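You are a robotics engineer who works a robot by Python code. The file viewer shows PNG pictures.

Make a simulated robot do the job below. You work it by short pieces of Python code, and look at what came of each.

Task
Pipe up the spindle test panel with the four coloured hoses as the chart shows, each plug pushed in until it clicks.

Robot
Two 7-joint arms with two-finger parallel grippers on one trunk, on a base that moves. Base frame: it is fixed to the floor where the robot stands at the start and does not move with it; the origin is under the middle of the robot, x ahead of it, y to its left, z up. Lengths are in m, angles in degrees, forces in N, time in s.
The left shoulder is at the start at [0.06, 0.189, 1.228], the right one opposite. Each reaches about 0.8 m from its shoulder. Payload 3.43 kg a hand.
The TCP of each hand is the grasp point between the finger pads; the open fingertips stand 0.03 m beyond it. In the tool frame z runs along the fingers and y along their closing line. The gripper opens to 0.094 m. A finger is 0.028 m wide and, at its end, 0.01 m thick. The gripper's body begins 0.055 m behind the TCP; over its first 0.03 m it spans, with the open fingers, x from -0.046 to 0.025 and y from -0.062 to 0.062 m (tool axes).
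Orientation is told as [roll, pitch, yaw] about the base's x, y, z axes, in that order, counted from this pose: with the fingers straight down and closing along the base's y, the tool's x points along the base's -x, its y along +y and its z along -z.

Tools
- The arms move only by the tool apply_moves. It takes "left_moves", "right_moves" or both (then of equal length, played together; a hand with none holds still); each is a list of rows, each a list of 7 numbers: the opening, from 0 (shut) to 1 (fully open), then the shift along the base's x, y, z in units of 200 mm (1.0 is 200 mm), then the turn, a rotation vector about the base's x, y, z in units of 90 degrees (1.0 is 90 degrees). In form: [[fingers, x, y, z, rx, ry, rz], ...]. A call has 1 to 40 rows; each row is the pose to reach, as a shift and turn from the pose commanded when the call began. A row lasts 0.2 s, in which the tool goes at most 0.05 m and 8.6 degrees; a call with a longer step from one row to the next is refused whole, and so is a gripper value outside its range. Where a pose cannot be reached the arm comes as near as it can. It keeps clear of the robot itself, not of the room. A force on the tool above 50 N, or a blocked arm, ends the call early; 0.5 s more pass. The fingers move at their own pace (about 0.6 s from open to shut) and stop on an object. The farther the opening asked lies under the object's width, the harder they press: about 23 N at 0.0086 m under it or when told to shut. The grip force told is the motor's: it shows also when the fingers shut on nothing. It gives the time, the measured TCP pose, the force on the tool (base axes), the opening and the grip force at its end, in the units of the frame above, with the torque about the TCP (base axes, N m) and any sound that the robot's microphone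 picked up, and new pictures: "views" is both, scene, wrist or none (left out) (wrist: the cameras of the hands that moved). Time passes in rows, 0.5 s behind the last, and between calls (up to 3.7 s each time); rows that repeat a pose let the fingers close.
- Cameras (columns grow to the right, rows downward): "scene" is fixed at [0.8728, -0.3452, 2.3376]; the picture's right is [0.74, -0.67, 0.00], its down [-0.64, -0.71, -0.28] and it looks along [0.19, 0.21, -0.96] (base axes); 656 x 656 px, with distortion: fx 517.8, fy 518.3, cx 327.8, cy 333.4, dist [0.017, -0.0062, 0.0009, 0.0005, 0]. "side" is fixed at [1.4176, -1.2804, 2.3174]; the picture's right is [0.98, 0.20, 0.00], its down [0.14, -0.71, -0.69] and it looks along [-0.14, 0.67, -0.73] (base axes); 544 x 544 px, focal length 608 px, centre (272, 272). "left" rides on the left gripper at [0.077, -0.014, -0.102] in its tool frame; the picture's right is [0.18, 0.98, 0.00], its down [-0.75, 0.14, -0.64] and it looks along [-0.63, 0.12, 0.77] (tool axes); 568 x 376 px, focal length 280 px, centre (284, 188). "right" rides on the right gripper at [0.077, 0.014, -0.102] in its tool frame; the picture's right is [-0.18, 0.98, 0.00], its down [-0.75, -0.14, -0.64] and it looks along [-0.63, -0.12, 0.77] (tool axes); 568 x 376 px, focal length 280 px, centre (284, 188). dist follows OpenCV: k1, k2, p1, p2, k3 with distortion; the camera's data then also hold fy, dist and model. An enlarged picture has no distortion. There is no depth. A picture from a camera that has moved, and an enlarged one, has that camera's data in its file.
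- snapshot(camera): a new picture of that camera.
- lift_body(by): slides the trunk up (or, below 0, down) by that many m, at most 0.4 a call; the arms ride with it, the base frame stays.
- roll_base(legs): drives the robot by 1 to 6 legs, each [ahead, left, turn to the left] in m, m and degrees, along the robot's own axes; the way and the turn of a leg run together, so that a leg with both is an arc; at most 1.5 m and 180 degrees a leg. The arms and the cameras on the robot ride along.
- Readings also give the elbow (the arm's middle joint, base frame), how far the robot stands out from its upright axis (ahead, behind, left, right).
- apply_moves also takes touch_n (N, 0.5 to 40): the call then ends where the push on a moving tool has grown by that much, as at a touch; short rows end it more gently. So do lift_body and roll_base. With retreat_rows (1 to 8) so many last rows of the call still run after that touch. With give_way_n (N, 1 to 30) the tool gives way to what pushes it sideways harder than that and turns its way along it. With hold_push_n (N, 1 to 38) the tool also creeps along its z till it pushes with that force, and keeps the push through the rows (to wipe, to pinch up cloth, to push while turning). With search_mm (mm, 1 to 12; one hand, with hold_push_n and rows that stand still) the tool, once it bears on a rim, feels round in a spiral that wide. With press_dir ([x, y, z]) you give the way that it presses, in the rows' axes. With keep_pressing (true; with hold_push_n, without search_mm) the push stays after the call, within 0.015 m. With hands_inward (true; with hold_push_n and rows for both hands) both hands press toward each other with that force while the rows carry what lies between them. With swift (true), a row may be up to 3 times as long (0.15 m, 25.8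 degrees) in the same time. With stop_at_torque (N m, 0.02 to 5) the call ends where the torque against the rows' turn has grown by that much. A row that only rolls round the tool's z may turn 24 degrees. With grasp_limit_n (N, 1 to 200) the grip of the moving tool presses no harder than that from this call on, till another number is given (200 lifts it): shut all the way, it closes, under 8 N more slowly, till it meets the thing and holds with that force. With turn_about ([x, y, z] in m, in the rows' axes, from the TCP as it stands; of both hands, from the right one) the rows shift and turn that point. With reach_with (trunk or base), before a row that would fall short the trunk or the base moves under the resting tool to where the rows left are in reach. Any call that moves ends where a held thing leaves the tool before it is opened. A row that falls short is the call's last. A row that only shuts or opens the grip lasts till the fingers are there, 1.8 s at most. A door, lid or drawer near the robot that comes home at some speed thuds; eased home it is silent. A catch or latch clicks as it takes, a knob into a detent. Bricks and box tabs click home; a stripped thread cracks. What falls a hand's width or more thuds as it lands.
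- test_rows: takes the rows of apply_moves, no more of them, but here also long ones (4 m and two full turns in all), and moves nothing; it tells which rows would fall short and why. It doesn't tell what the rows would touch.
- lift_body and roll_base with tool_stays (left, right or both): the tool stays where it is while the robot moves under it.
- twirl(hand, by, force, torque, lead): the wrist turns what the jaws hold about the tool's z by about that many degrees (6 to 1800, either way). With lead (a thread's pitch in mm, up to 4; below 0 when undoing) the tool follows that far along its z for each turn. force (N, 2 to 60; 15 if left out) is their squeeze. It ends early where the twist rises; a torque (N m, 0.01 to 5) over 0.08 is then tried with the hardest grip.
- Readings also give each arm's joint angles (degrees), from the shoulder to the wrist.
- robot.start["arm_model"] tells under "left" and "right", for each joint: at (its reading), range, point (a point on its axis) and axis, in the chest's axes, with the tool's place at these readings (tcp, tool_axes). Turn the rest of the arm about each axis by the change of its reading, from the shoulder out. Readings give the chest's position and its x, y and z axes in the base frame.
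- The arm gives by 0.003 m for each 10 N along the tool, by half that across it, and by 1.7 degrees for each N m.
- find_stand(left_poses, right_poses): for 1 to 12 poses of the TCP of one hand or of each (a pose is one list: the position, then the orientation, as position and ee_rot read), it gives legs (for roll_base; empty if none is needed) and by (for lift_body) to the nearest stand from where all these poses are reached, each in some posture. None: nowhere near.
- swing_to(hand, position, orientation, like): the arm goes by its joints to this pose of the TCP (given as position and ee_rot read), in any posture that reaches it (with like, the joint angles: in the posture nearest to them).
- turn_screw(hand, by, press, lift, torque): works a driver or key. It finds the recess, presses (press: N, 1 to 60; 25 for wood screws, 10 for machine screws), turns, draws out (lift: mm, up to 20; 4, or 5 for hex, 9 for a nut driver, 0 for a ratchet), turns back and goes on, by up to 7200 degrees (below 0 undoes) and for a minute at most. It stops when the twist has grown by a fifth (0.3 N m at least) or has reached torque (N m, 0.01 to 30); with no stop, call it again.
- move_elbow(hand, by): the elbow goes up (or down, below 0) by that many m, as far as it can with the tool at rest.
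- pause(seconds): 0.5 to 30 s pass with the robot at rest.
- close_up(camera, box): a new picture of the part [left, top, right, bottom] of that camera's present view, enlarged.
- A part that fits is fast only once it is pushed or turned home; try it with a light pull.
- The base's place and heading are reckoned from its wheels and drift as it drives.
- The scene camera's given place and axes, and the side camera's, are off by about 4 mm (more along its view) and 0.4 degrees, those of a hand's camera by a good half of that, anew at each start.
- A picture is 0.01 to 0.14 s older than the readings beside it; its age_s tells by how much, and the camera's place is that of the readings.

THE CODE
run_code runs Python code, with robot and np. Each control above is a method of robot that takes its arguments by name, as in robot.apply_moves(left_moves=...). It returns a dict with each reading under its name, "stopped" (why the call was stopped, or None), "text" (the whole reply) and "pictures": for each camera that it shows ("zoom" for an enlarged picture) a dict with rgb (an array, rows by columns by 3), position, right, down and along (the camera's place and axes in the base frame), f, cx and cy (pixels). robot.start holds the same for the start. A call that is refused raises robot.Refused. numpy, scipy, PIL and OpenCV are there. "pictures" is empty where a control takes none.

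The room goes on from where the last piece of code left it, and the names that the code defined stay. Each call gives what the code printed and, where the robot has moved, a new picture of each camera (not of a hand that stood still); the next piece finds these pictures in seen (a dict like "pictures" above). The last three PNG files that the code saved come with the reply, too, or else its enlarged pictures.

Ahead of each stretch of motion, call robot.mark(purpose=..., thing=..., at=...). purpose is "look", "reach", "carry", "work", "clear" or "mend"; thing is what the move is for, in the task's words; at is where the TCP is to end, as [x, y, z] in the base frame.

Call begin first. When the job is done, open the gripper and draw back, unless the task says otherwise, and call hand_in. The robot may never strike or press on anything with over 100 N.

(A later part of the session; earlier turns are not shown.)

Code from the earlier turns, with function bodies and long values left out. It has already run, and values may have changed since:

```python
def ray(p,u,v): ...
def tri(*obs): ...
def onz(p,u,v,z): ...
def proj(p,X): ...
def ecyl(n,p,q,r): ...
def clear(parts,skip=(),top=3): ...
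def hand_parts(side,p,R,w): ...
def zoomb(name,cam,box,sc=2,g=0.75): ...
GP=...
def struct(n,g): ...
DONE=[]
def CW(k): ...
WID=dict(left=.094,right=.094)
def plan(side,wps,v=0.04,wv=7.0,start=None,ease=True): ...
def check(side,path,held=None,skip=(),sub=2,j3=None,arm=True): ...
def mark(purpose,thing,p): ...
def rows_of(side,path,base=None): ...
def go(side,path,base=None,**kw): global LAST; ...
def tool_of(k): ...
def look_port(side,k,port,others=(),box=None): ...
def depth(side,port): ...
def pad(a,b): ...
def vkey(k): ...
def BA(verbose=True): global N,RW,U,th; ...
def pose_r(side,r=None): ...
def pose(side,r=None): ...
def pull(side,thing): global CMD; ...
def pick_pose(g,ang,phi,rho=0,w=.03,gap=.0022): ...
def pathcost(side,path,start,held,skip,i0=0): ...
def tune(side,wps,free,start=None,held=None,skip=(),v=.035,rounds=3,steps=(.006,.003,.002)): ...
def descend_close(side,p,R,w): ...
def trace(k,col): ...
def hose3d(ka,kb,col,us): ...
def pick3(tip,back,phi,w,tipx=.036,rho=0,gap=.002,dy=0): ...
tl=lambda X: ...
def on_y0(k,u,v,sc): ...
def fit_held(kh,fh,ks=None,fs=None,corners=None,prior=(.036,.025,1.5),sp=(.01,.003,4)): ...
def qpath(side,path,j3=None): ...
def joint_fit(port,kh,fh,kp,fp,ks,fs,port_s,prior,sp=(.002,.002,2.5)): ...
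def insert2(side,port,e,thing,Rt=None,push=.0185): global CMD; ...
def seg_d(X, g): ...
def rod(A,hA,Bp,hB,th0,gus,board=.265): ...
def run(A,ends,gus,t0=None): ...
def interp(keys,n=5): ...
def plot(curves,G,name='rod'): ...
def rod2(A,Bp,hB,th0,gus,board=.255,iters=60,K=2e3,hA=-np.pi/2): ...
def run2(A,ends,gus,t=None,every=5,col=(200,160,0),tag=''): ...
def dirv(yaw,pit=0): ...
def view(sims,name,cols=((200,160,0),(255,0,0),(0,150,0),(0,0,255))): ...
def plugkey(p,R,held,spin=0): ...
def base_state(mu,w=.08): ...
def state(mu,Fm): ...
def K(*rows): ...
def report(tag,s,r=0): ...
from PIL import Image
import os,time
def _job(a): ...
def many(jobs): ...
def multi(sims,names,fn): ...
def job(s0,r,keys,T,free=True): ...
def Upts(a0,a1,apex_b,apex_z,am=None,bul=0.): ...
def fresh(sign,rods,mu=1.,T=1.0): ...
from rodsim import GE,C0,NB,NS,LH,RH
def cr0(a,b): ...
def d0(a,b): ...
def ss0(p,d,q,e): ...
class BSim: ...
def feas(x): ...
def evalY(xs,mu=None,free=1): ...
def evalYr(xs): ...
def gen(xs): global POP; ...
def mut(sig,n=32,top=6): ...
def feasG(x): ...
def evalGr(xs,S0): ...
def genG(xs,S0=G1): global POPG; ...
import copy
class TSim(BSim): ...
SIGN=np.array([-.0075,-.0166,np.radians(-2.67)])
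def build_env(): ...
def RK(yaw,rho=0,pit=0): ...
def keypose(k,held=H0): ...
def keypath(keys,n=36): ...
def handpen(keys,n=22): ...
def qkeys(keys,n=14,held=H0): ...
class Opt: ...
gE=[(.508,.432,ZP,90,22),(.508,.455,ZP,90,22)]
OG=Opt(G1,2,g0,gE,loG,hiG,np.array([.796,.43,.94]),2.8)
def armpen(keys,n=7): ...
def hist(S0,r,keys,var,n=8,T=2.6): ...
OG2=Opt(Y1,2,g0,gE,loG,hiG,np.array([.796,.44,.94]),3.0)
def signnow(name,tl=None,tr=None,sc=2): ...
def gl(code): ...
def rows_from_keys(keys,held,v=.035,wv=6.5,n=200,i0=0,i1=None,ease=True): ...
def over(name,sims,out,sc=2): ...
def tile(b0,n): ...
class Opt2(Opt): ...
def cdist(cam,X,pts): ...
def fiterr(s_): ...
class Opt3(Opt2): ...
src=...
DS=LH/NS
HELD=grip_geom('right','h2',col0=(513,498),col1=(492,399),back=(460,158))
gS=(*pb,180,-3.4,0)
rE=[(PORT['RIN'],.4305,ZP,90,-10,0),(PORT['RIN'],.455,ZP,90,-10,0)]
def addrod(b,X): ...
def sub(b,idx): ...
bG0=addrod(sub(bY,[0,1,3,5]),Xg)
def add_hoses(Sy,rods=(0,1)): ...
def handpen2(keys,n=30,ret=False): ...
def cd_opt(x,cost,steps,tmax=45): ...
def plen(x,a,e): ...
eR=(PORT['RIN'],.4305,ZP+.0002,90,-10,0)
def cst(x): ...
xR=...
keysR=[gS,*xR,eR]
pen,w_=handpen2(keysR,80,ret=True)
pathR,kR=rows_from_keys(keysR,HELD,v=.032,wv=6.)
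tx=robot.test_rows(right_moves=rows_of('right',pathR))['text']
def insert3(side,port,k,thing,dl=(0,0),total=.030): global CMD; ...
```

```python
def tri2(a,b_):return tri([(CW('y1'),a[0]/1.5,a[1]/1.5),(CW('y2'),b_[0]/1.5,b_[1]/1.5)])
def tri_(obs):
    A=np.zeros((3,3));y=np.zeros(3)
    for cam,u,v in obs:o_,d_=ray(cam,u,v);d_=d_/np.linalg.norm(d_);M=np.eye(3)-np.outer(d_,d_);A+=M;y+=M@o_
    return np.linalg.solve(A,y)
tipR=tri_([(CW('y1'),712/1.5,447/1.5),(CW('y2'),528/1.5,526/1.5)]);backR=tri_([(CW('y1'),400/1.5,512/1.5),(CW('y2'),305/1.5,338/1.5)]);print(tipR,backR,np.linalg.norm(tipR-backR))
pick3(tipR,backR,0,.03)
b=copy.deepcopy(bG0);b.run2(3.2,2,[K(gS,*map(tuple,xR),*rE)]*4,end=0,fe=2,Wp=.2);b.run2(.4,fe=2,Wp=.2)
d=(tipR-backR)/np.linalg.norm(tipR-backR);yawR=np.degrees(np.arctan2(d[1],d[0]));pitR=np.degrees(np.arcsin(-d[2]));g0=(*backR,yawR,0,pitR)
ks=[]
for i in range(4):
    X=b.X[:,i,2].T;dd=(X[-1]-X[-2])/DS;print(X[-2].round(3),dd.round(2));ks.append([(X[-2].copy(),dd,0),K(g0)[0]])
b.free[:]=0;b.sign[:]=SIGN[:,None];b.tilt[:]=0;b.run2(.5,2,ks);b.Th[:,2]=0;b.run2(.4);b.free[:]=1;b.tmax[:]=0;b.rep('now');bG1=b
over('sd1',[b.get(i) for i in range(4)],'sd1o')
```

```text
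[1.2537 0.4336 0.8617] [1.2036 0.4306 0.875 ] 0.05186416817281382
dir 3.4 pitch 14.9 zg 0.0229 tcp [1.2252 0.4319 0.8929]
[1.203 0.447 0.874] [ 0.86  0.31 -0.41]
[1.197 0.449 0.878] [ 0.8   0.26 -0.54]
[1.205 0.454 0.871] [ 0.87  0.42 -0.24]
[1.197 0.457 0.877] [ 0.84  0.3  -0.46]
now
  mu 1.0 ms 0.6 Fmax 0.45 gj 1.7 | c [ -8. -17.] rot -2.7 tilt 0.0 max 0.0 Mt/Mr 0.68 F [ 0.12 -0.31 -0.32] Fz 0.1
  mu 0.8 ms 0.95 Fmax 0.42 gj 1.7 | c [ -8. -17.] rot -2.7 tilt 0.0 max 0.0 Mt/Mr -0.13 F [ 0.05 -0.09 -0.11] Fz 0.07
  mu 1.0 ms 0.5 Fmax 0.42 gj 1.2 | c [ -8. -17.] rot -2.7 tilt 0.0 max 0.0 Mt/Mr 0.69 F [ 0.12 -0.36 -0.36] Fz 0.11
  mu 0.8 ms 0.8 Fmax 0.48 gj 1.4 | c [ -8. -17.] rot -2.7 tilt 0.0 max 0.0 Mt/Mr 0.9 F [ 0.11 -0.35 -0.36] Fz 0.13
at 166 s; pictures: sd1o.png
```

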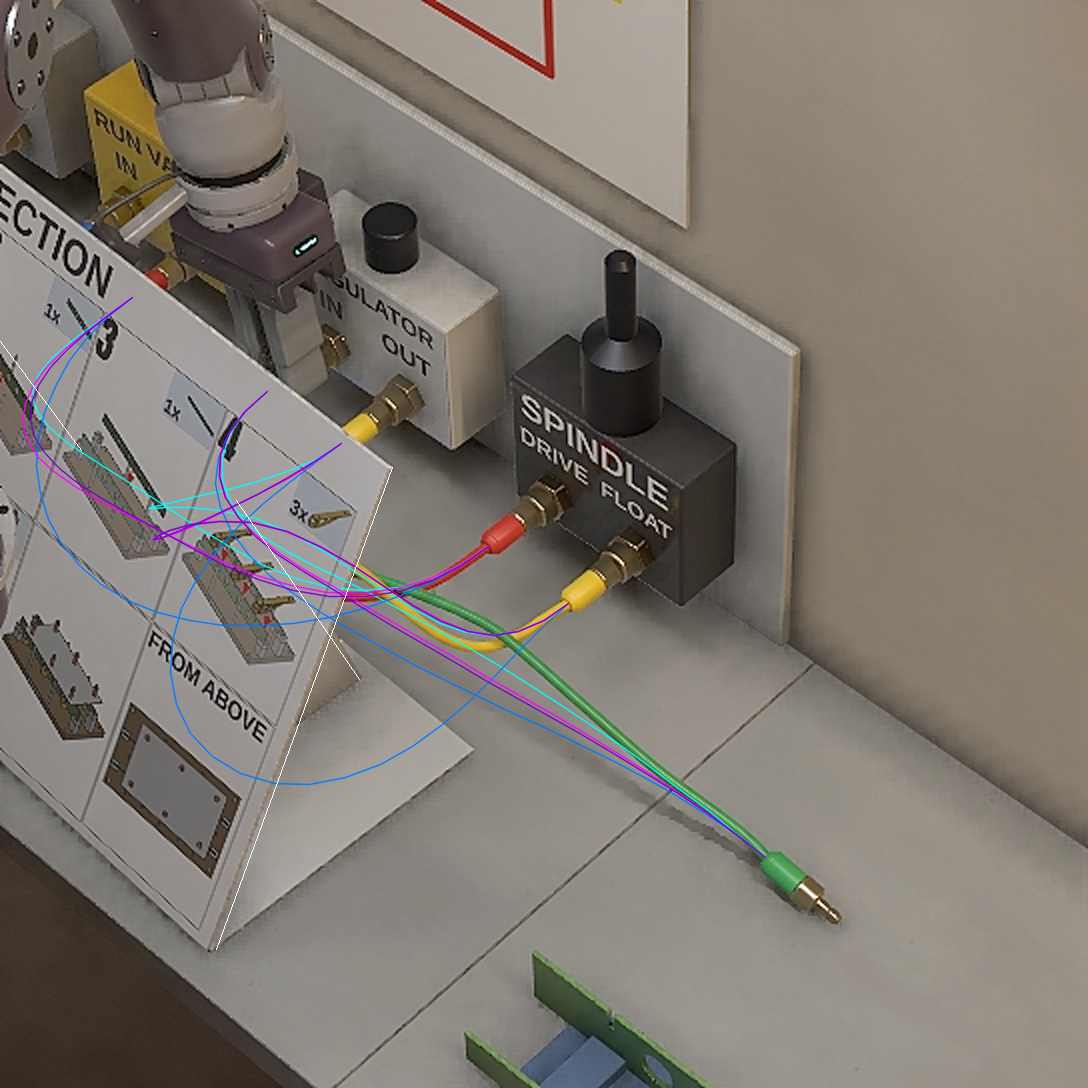

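```python
src3=src.replace("for (a_,b_) in s.pairs:","for (a_,b_,h0,h1) in s.pairs:").replace("ij=d0(q,q).reshape(B,-1).argmin(1);","qq=d0(q,q);qq[:,:h0]=9;qq[:,h1:]=9;ij=qq.reshape(B,-1).argmin(1);").replace("np.repeat([-1,0,1],3),0,NS-1)","np.repeat([-1,0,1],3),h0,h1-1)").replace("for h,((a_,b_),(i,j))","for h,((a_,b_,_h0,_h1),(i,j))")
exec(src3);TSim.run2=run2_
VG=np.array([(1,.6,.48,1.7,.12),(.8,.95,.48,1.7,.16),(1,.5,.45,1.2,.22),(.8,.8,.5,1.4,.26)])
b=copy.deepcopy(bG0);b.pairs=[(0,1,0,NS),(0,2,0,12),(0,2,12,NS),(1,2,0,12),(1,2,12,NS)];b.fh=np.concatenate([b.fh[:,:,:1],np.zeros((3,b.B,4))],2)
b.Fmax[:]=VG[:,2];b.Wt=b.Fmax/b.ms;b.free[:]=0
b.run2(3.2,2,[K(gS,*map(tuple,xR),*rE)]*4,end=0,fe=2,Wp=.2);b.run2(.4,fe=2,Wp=.2)
ks=[]
for i in range(4):
    X=b.X[:,i,2].T;dd=(X[-1]-X[-2])/DS;print(X[-2].round(3),dd.round(2));ks.append([(X[-2].copy(),dd,0),K(g0)[0]])
b.run2(.5,2,ks);b.Th[:,2]=0;b.run2(.4);b.free[:]=1;b.tmax[:]=0;b.rep('now');bG1=b
over('sd1',[b.get(i) for i in range(4)],'sd1o')
```

```text
[1.224 0.449 0.875] [ 0.89  0.09 -0.45]
[1.22  0.448 0.875] [ 0.89  0.1  -0.46]
[1.229 0.453 0.874] [ 0.91  0.06 -0.42]
[1.223 0.451 0.875] [ 0.9   0.07 -0.43]
now
  mu 1.0 ms 0.6 Fmax 0.48 gj 1.7 | c [ -8. -17.] rot -2.7 tilt 0.0 max 0.0 Mt/Mr 0.15 F [ 0.28 -0.2  -0.25] Fz 0.19
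  mu 0.8 ms 0.95 Fmax 0.48 gj 1.7 | c [ -8. -17.] rot -2.7 tilt 0.0 max 0.0 Mt/Mr 0.37 F [ 0.26 -0.23 -0.27] Fz 0.18
  mu 1.0 ms 0.5 Fmax 0.45 gj 1.2 | c [ -8. -17.] rot -2.7 tilt 0.0 max 0.0 Mt/Mr -0.01 F [ 0.31 -0.18 -0.2 ] Fz 0.23
  mu 0.8 ms 0.8 Fmax 0.5 gj 1.4 | c [ -8. -17.] rot -2.7 tilt 0.0 max 0.0 Mt/Mr 0.15 F [ 0.29 -0.21 -0.27] Fz 0.21
at 166 s; pictures: sd1o.png
```

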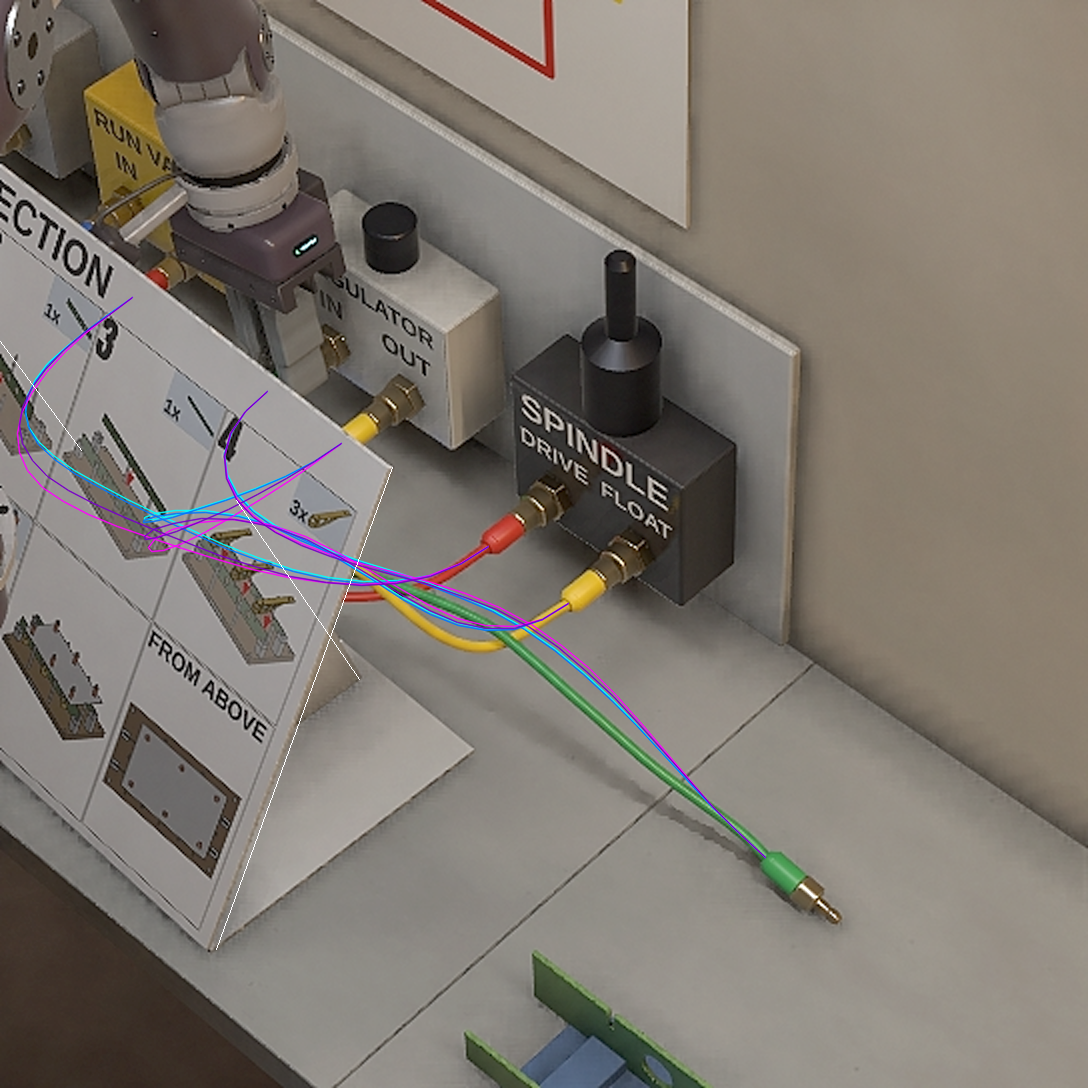

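```python
H0=(np.array([-.0355,0,.024]),np.array([-1.,0,0]))
class Opt4(Opt3):
    def gen(s,xs,gs=None):
        gs=gs or [s.geo(x) for x in xs];nv=s.S0.B;b=tile(s.S0,len(xs))
        b.run2(s.T,s.r,[K(s.k0,*map(tuple,x),*s.kE) for x in xs for _ in range(nv)]);b.run2(.4)
        off=np.hypot(b.sign[0],b.sign[1])*1000;c=np.nan_to_num(off+2*np.degrees(b.tilt)+1.5*np.degrees(b.tmax)+20*np.abs(b.Fs[1])+60*np.abs(b.sign[2])+5*b.peak,nan=999).reshape(-1,nv)
        for i,x in enumerate(xs):
            sl=slice(i*nv,i*nv+nv);s.pop.append(dict(f=c[i].mean()+gs[i]+8*plen(x,s.k0,s.kE),x=x,g=gs[i],off=off[sl].round(),tilt=np.degrees(b.tilt[sl]).round(),tmax=np.degrees(b.tmax[sl]).round(),S=[b.get(j) for j in range(i*nv,i*nv+nv)]))
        s.pop.sort(key=lambda d:d['f']);s.pop=s.pop[:40]
loG=np.array([[1.05,.43,1.0,-10,-5,-20],[.7,.43,1.15,0,-5,-30],[.48,.43,1.05,50,-5,-25],[.46,.42,.98,70,10,-15]]);hiG=np.array([[1.22,.50,1.25,70,25,20],[1.05,.51,1.32,130,30,15],[.75,.51,1.3,160,30,15],[.56,.46,1.12,140,30,10]])
O4=Opt4(bG1,2,g0,gE,loG,hiG,np.array([.796,.44,.94]),2.8)
sd=[OG2.pop[0]['x'],OG2.pop[1]['x'],OG.pop[0]['x'],np.array([[1.14,.47,1.1,20,8,-3],[.85,.475,1.25,70,12,-15],[.56,.465,1.17,135,17,-17],[.485,.433,.99,112,21,-4]])]
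t=time.time();O4.step(.13,seeds=sd,n=20,tmax=8);print(time.time()-t);O4.show(12);print([round(d['f']) for d in O4.pop]);multi(O4.pop[0]['S'],list('0123'),'m1');print([np.degrees(s_.Th).round() for s_ in O4.pop[0]['S']],[s_.Fs.round(2) for s_ in O4.pop[0]['S']])
```

```text
49.92921710014343
41.2 g 0.0 [18. 18. 18. 18.] [0. 0. 0. 0.] [0. 0. 0. 0.] [[1.14, 0.489, 1.154, 10.0, 2.0, -8.0], [0.787, 0.47, 1.28, 30.0, 17.0, -19.0], [0.57, 0.485, 1.155, 109.0, 18.0, -18.0], [0.485, 0.435, 0.99, 107.0, 21.0, -4.0]]
41.4 g 0.0 [18. 18. 18. 18.] [0. 0. 0. 0.] [0. 0. 0. 0.] [[1.176, 0.464, 1.067, 24.0, 9.0, -11.0], [0.856, 0.474, 1.249, 53.0, 11.0, -17.0], [0.583, 0.456, 1.131, 134.0, 16.0, -22.0], [0.482, 0.432, 0.989, 111.0, 20.0, 3.0]]
41.4 g 0.0 [18. 18. 18. 18.] [0. 0. 0. 0.] [0. 0. 0. 0.] [[1.145, 0.487, 1.144, 16.0, 7.0, -8.0], [0.854, 0.468, 1.274, 41.0, 20.0, -16.0], [0.562, 0.487, 1.119, 122.0, 13.0, -18.0], [0.505, 0.436, 1.009, 104.0, 19.0, 0.0]]
41.5 g 0.0 [18. 18. 18. 18.] [0. 0. 0. 0.] [0. 0. 0. 0.] [[1.172, 0.481, 1.123, 25.0, 12.0, -0.0], [0.841, 0.468, 1.27, 45.0, 19.0, -19.0], [0.57, 0.485, 1.184, 117.0, 17.0, -19.0], [0.483, 0.427, 0.984, 106.0, 21.0, -4.0]]
41.5 g 0.0 [18. 18. 18. 18.] [0. 0. 0. 0.] [0. 0. 0. 0.] [[1.14, 0.473, 1.129, 20.0, 17.0, -6.0], [0.85, 0.475, 1.261, 69.0, 13.0, -12.0], [0.563, 0.468, 1.17, 133.0, 17.0, -16.0], [0.487, 0.433, 0.986, 112.0, 21.0, -5.0]]
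41.5 g 0.0 [18. 18. 18. 18.] [0. 0. 0. 0.] [0. 0. 0. 0.] [[1.15, 0.464, 1.078, 13.0, 5.0, 3.0], [0.863, 0.473, 1.236, 83.0, 7.0, -5.0], [0.59, 0.455, 1.154, 145.0, 21.0, -25.0], [0.487, 0.428, 0.98, 112.0, 21.0, -11.0]]
41.5 g 0.0 [18. 18. 18. 18.] [0. 0. 0. 0.] [0. 0. 0. 0.] [[1.142, 0.469, 1.129, 14.0, 15.0, -6.0], [0.732, 0.464, 1.245, 47.0, 20.0, -17.0], [0.571, 0.476, 1.176, 130.0, 18.0, -18.0], [0.485, 0.434, 0.991, 107.0, 22.0, -4.0]]
41.5 g 0.0 [18. 18. 18. 18.] [0. 0. 0. 0.] [0. 0. 0. 0.] [[1.14, 0.47, 1.081, 28.0, 6.0, 4.0], [0.85, 0.49, 1.283, 70.0, 13.0, -15.0], [0.579, 0.465, 1.153, 141.0, 21.0, -18.0], [0.494, 0.433, 0.99, 102.0, 21.0, -10.0]]
41.6 g 0.0 [18. 18. 18. 18.] [0. 0. 0. 0.] [0. 0. 0. 0.] [[1.178, 0.472, 1.111, 30.0, 13.0, -6.0], [0.88, 0.475, 1.255, 47.0, 20.0, -18.0], [0.57, 0.471, 1.2, 117.0, 12.0, -20.0], [0.492, 0.428, 1.008, 105.0, 21.0, -7.0]]
41.6 g 0.0 [18. 18. 18. 18.] [0. 0. 0. 0.] [0. 0. 0. 0.] [[1.142, 0.479, 1.129, 11.0, 10.0, -6.0], [0.827, 0.468, 1.266, 51.0, 19.0, -16.0], [0.565, 0.476, 1.194, 126.0, 18.0, -19.0], [0.485, 0.434, 0.99, 109.0, 21.0, -6.0]]
41.6 g 0.0 [18. 18. 18. 18.] [0. 0. 0. 0.] [0. 0. 0. 0.] [[1.178, 0.465, 1.08, 13.0, 13.0, -6.0], [0.845, 0.493, 1.255, 51.0, 20.0, -18.0], [0.615, 0.463, 1.2, 123.0, 13.0, -20.0], [0.468, 0.43, 0.99, 105.0, 21.0, -12.0]]
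41.6 g 0.0 [18. 18. 18. 18.] [0. 0. 0. 0.] [0. 0. 0. 0.] [[1.144, 0.479, 1.15, 10.0, 9.0, -5.0], [0.821, 0.462, 1.282, 36.0, 14.0, -21.0], [0.584, 0.485, 1.207, 113.0, 18.0, -15.0], [0.485, 0.43, 1.004, 107.0, 16.0, -4.0]]
[41, 41, 41, 41, 41, 41, 41, 41, 42, 42, 42, 42, 42, 42, 42, 42, 42, 42, 42, 44]
[array([ 77., -20., 272.]), array([ 77., -20., 271.]), array([ 87., -20., 288.]), array([ 82., -20., 282.])] [array([ 0.28, -0.21, -0.26]), array([ 0.26, -0.23, -0.28]), array([ 0.28, -0.29, -0.12]), array([ 0.26, -0.29, -0.21])]
at 166 s; pictures: m1.png
```

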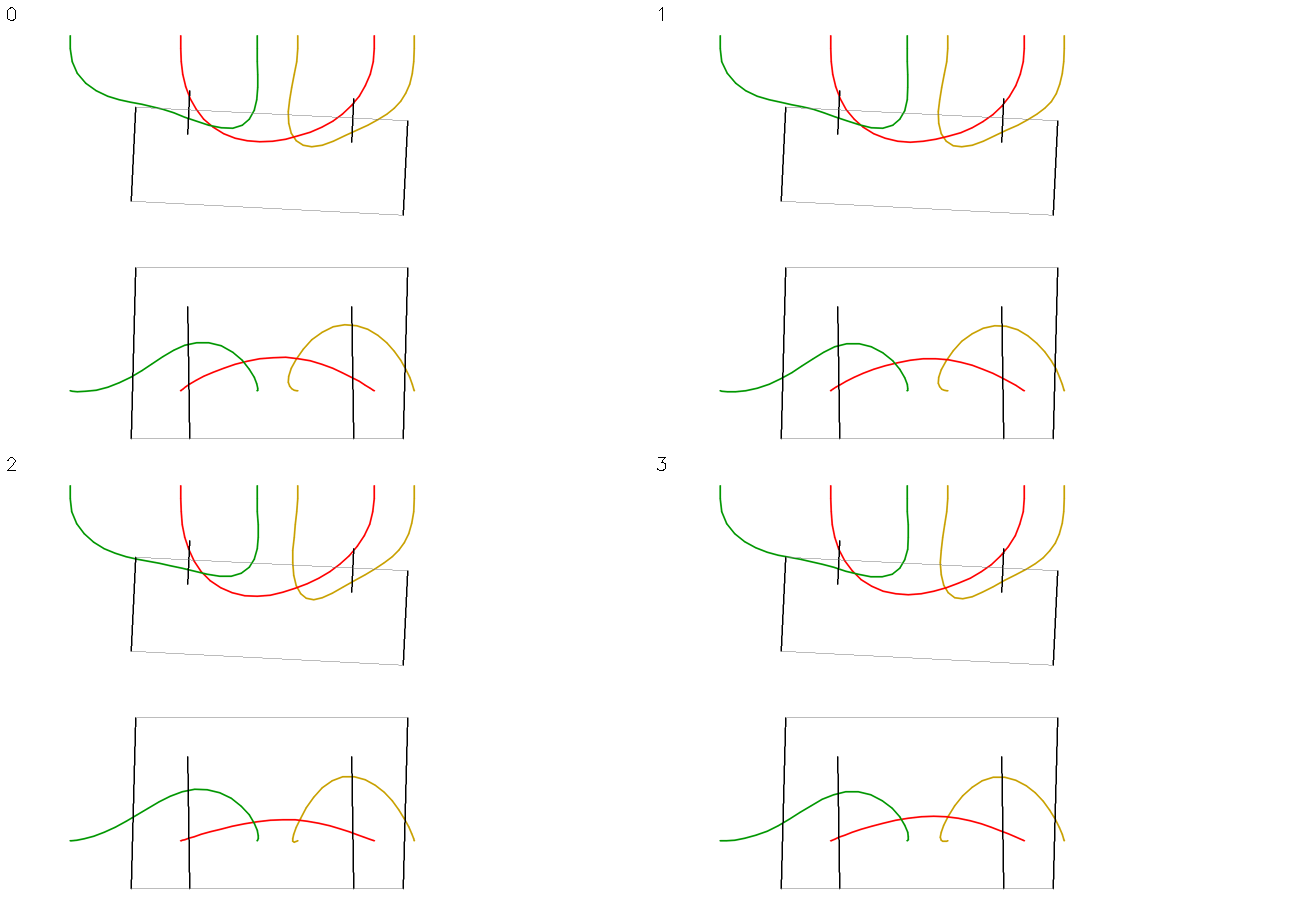

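```python
build_env();add_hoses(bG1.get(3),(0,1));X=bG1.get(3).X[2][1:-6:2]
for i in range(len(X)-1):ecyl('hose2',X[i],X[i+1],.006)
pg,Rg,zg=pick3(tipR+[-.0005,.0015,0],backR+[-.0005,.0015,0],0,.03,tipx=.0375)
p0,Rs0=pose('right');up=-Rs0[:,2];WID['right']=.03
pre=pg-Rg[:,2]*.04
wps=[(p0+up*.017+[0,-.002,0],Rs0,.03),([.805,.466,1.0],RK(72,-6),.03),([.87,.457,1.025],RK(40,0),.03),([1.0,.447,1.035],RK(15,2,4),.03),([1.16,.438,1.0],RK(5,1,11),.03),(pre,Rg,.03)]
wps=tune('right',wps,{1:[1,2],2:[1,2],3:[1]},start=(p0,Rs0),skip=(('fing','port_RIN'),('fing','plug_RIN')),rounds=2,steps=(.005,.003))
rest=plan('right',wps,start=(p0,Rs0),v=.035,wv=7);path=[(p0,Rs0,.022),(p0,Rs0,.03)]+rest
check('right',path,skip=(('fing','plug_RIN'),('fing','port_RIN')));qpath('right',path);WID['right']=0
print([clear(hand_parts('right',p,R,w),top=1) for p,R,w in path[2:]])
tx=robot.test_rows(right_moves=rows_of('right',path,CMD))['text'];print(tx)
```

```text
dir 3.4 pitch 14.9 zg 0.0225 tcp [1.2231 0.4333 0.8929]
[array([0.7874, 0.4725, 0.9771]), array([0.805, 0.466, 0.995]), array([0.87 , 0.457, 1.025]), array([1.   , 0.442, 1.035]), array([1.16 , 0.438, 1.   ]), array([1.2334, 0.4339, 0.9316])] 0.022
24 rows; end q [41. 73. 22. 55. 16. 41. 32.] gamma 61 [(6.6, 0, 'fing', 'hose2'), (13.8, 0, 'fing', 'hex_RIN'), (13.9, 0, 'body', 'blk_reg'), (15.5, 0, 'box', 'blk_reg'), (17.4, 0, 'box', 'knob'), (18.2, 0, 'body', 'knob'), (19.0, 6, 'cam', 'sign')]
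[[-17, 31, 45], [-17, 31, 45], [-17, 32, 45], [-14, 31, 48], [-11, 29, 50], [-9, 28, 53], [-7, 25, 57], [-6, 23, 60], [-4, 20, 63], [-2, 18, 66], [1, 16, 66], [5, 14, 64], [11, 12, 60], [17, 12, 54], [22, 12, 47], [25, 13, 41], [26, 16, 38], [25, 19, 36], [23, 23, 35], [21, 28, 34], [19, 32, 33], [18, 36, 32], [17, 39, 32], [16, 41, 32]]
[[(10.0, 'fing', 'port_RIN')], [(15.7, 'fing', 'port_RIN')], [(17.2, 'fing', 'port_RIN')], [(19.4, 'cam', 'sign')], [(19.0, 'cam', 'sign')], [(21.0, 'fing', 'blk_reg')], [(23.1, 'fing', 'blk_reg')], [(25.3, 'fing', 'blk_reg')], [(27.1, 'fing', 'blk_reg')], [(31.8, 'fing', 'blk_reg')], [(35.4, 'fing', 'blk_spi')], [(32.3, 'body', 'spindle')], [(28.9, 'body', 'spindle')], [(36.6, 'body', 'spindle')], [(44.0, 'fing', 'blk_spi')], [(49.0, 'fing', 'blk_spi')], [(56.9, 'fing', 'hose2')], [(64.1, 'fing', 'hose2')], [], [(66.8, 'fing', 'bench2')], [(48.6, 'fing', 'bench2')], [(40.7, 'fing', 'bench2')]]
every row is in reach
at 166 s; pictures: scene, side
```

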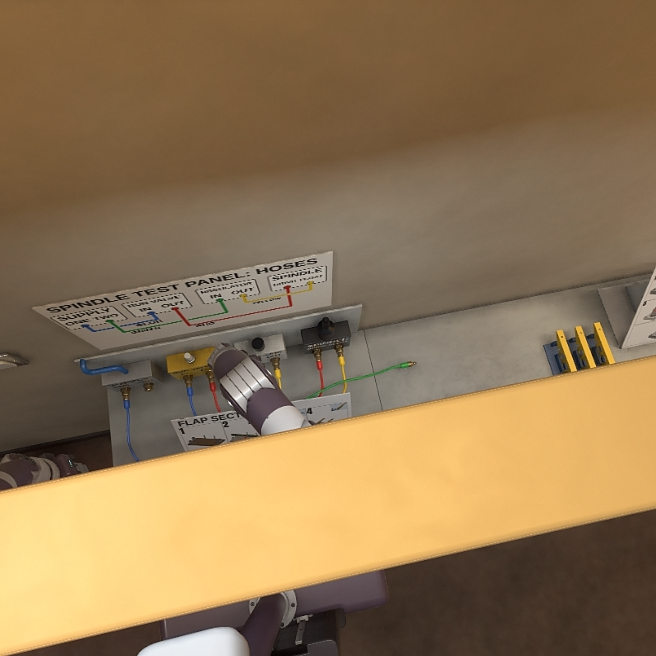

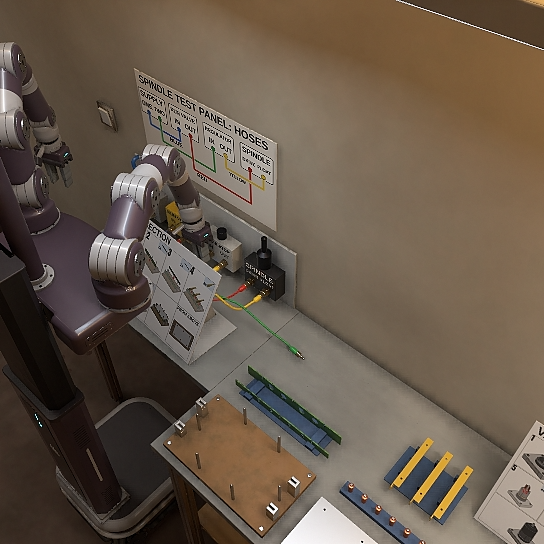

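```python
WID['right']=.03;wps[-1][0]=pg+[-.002,0,.04];wps[-2][0]=np.array([1.15,.438,1.0])
rest=plan('right',wps,start=(p0,Rs0),v=.035,wv=7);path=[(p0,Rs0,.022),(p0,Rs0,.03)]+rest
check('right',path,skip=(('fing','plug_RIN'),('fing','port_RIN')));WID['right']=0
mark('reach','free plug of the green hose',pg)
r=go('right',path,CMD)
zoomb('h1','right',[190,60,390,192],sc=2);zoomb('y2','side',[272,327,322,377],sc=1.5);zoomb('sg1','scene',[160,340,380,460],sc=2)
print([(proj(CW('h1'),p)*2).round() for p in(tipR,backR)])
```

```text
23 rows; end q [40. 72. 22. 59. 17. 39. 32.] gamma 63 [(6.6, 0, 'fing', 'hose2'), (13.8, 0, 'fing', 'hex_RIN'), (13.9, 0, 'body', 'blk_reg'), (15.5, 0, 'box', 'blk_reg'), (17.4, 0, 'box', 'knob'), (18.2, 0, 'body', 'knob'), (19.1, 6, 'cam', 'sign')]
t 171.7 stopped None chest [0.7909 0.0214 1.3531]
right [1.2203 0.4349 0.9341] x [-0.963 -0.064  0.263] z [-0.262 -0.015 -0.965] F [0.  0.7 0.6] T [ 0.   -0.02  0.02] open 0.0295 0.2 q [39.7, 71.0, 24.0, 57.3, 17.6, 39.4, 31.8]
  > right joints allow a turn about the tool's z of: [140.0, -200.0]
[array([552., 717.]), array([473., 360.])]
at 172 s; pictures: scene, right, side, h1.png, y2.png, sg1.png
```

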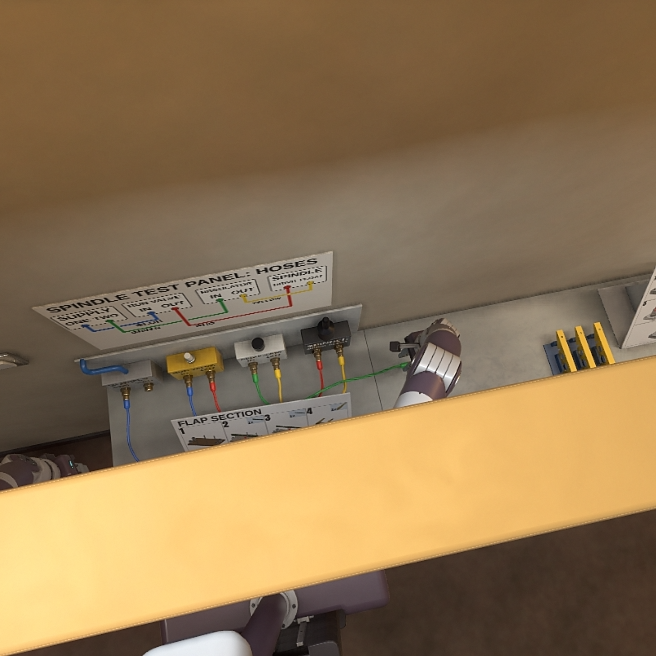

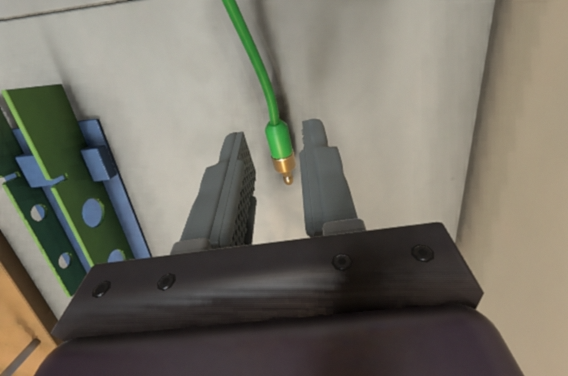

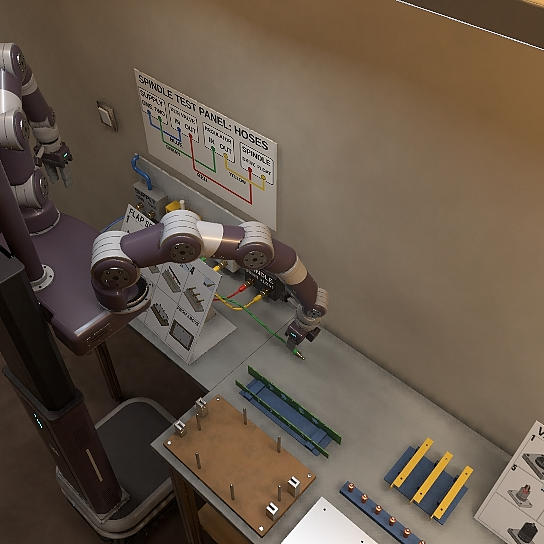

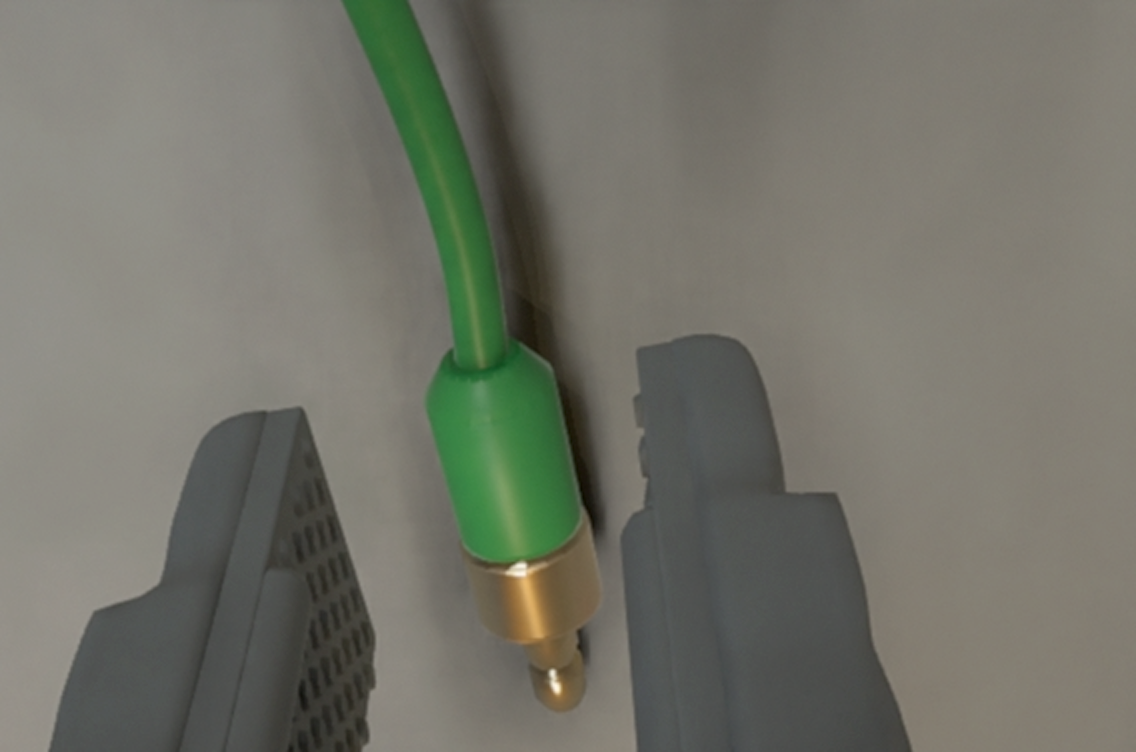

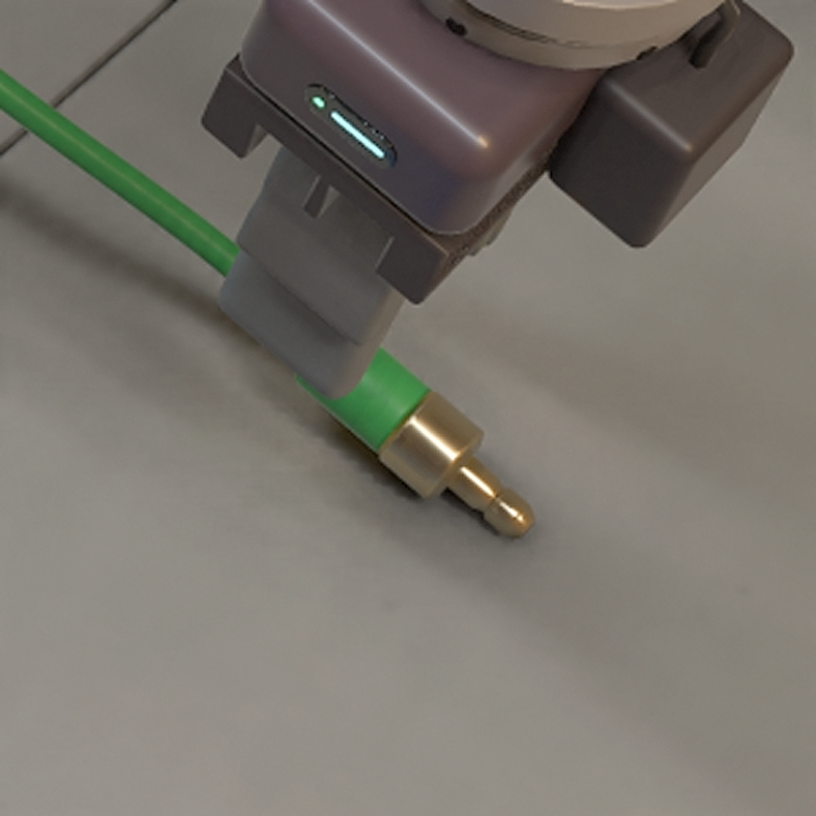

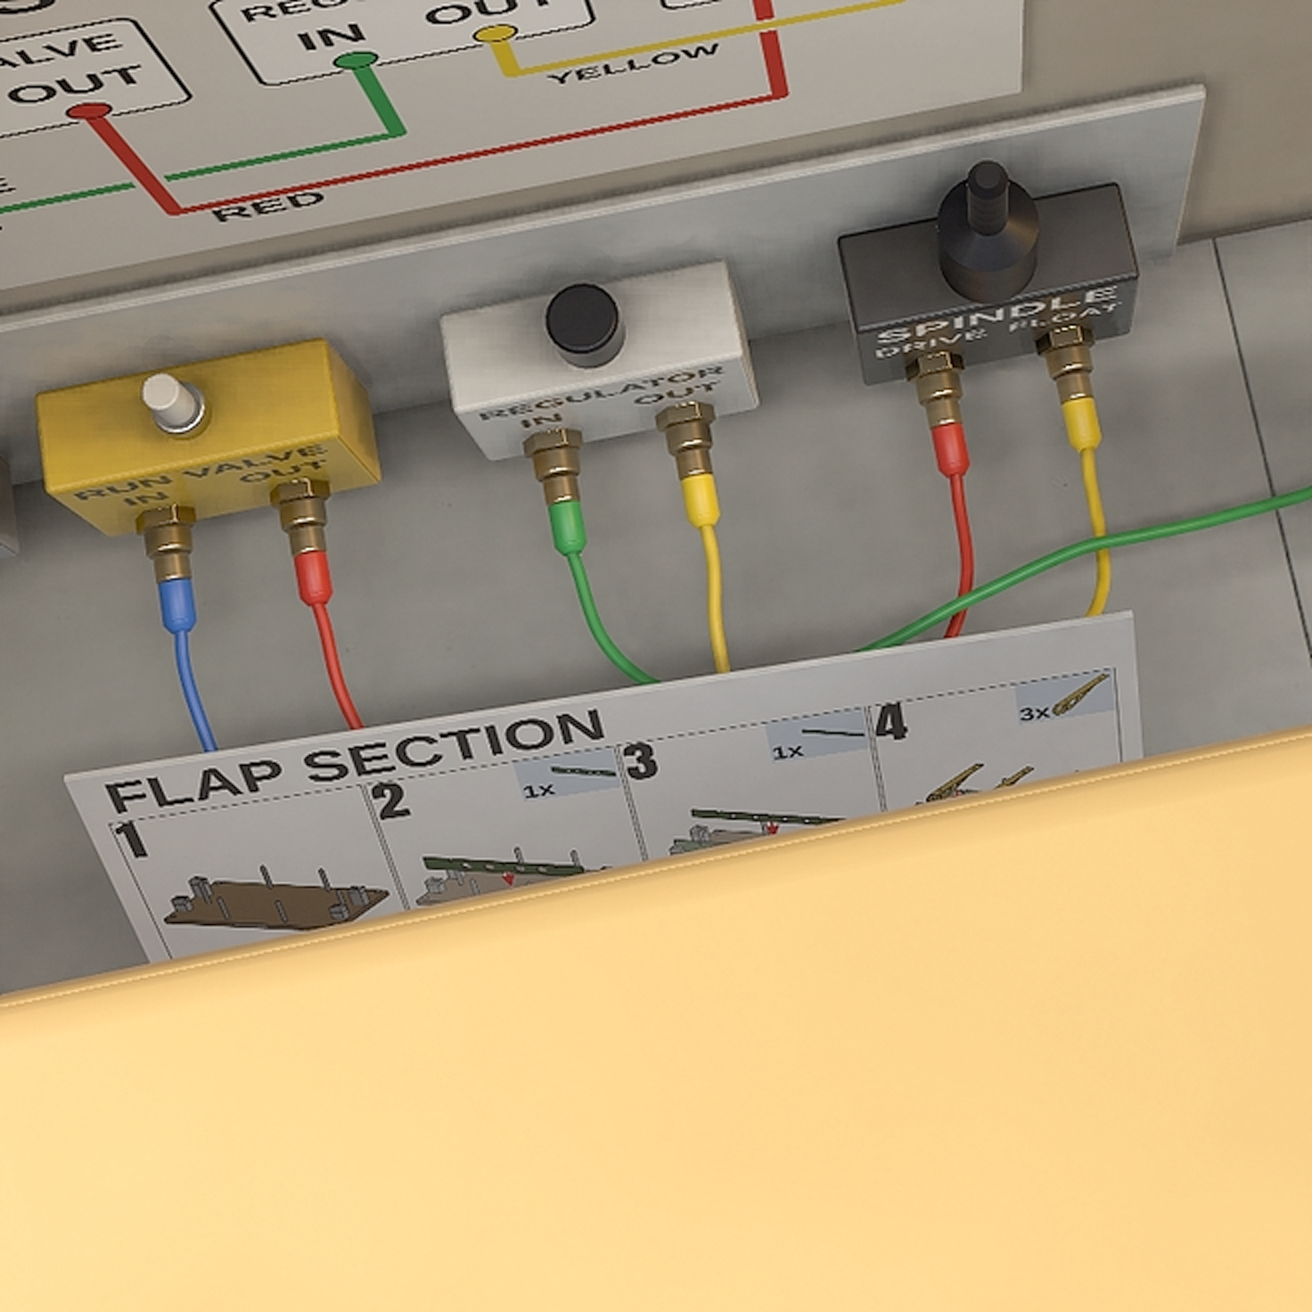

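```python
cam=CW('h1');t1=onz(cam,561/2,706/2,tipR[2]);b1=onz(cam,481/2,366/2,backR[2]);dp=pose('right')[0]-tool_of('h1')[0];print(t1,b1,dp)
db=((t1[1]-tipR[1])+(b1[1]-backR[1]))/2+dp[1]*.5;da=-.0003
pg,Rg,zg=pick3(tipR+[da,db,0],backR+[da,db,0],-.7,.03,tipx=.0372,gap=.0022)
mark('reach','free plug of the green hose',pg)
r=descend_close('right',pg,Rg,.03)
zoomb('h2','right',[190,100,390,232],sc=2);zoomb('y2','side',[272,327,322,377],sc=1.5)
```

```text
[1.2521 0.4348 0.8617] [1.2043 0.4314 0.875 ] [0.0002 0.0001 0.0006]
dir 3.4 pitch 14.9 zg 0.0226 tcp [1.2234 0.4329 0.893 ]
6 rows; end q [40. 79. 24. 49. 16. 39. 33.] gamma 62 []
t 173.9 stopped None chest [0.7909 0.0213 1.3531]
right [1.2242 0.433  0.8927] x [-0.967 -0.052  0.248] z [-0.247 -0.019 -0.969] F [ 0.9 -0.   0.1] T [-0.01  0.02  0.04] open 0.0295 0.1 q [39.8, 79.8, 21.7, 50.7, 16.4, 39.1, 33.2]
  > right joints allow a turn about the tool's z of: [140.0, -200.0]
t 175.3 stopped None chest [0.7909 0.0213 1.3531]
right [1.2245 0.4325 0.8922] x [-0.967 -0.053  0.249] z [-0.248 -0.014 -0.969] F [ 0.6 -0.3 -1.3] T [-0.01 -0.01  0.  ] open 0.0147 20.8 q [40.0, 79.5, 21.9, 50.9, 16.8, 38.7, 32.7]
  > left_mean force: [-0.18, -0.04, -0.08]
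  > right_mean force: [-0.39, 0.0, 0.19]
  > right joints allow a turn about the tool's z of: [140.0, -200.0]
at 175 s; pictures: scene, right, side, h2.png, y2.png
```

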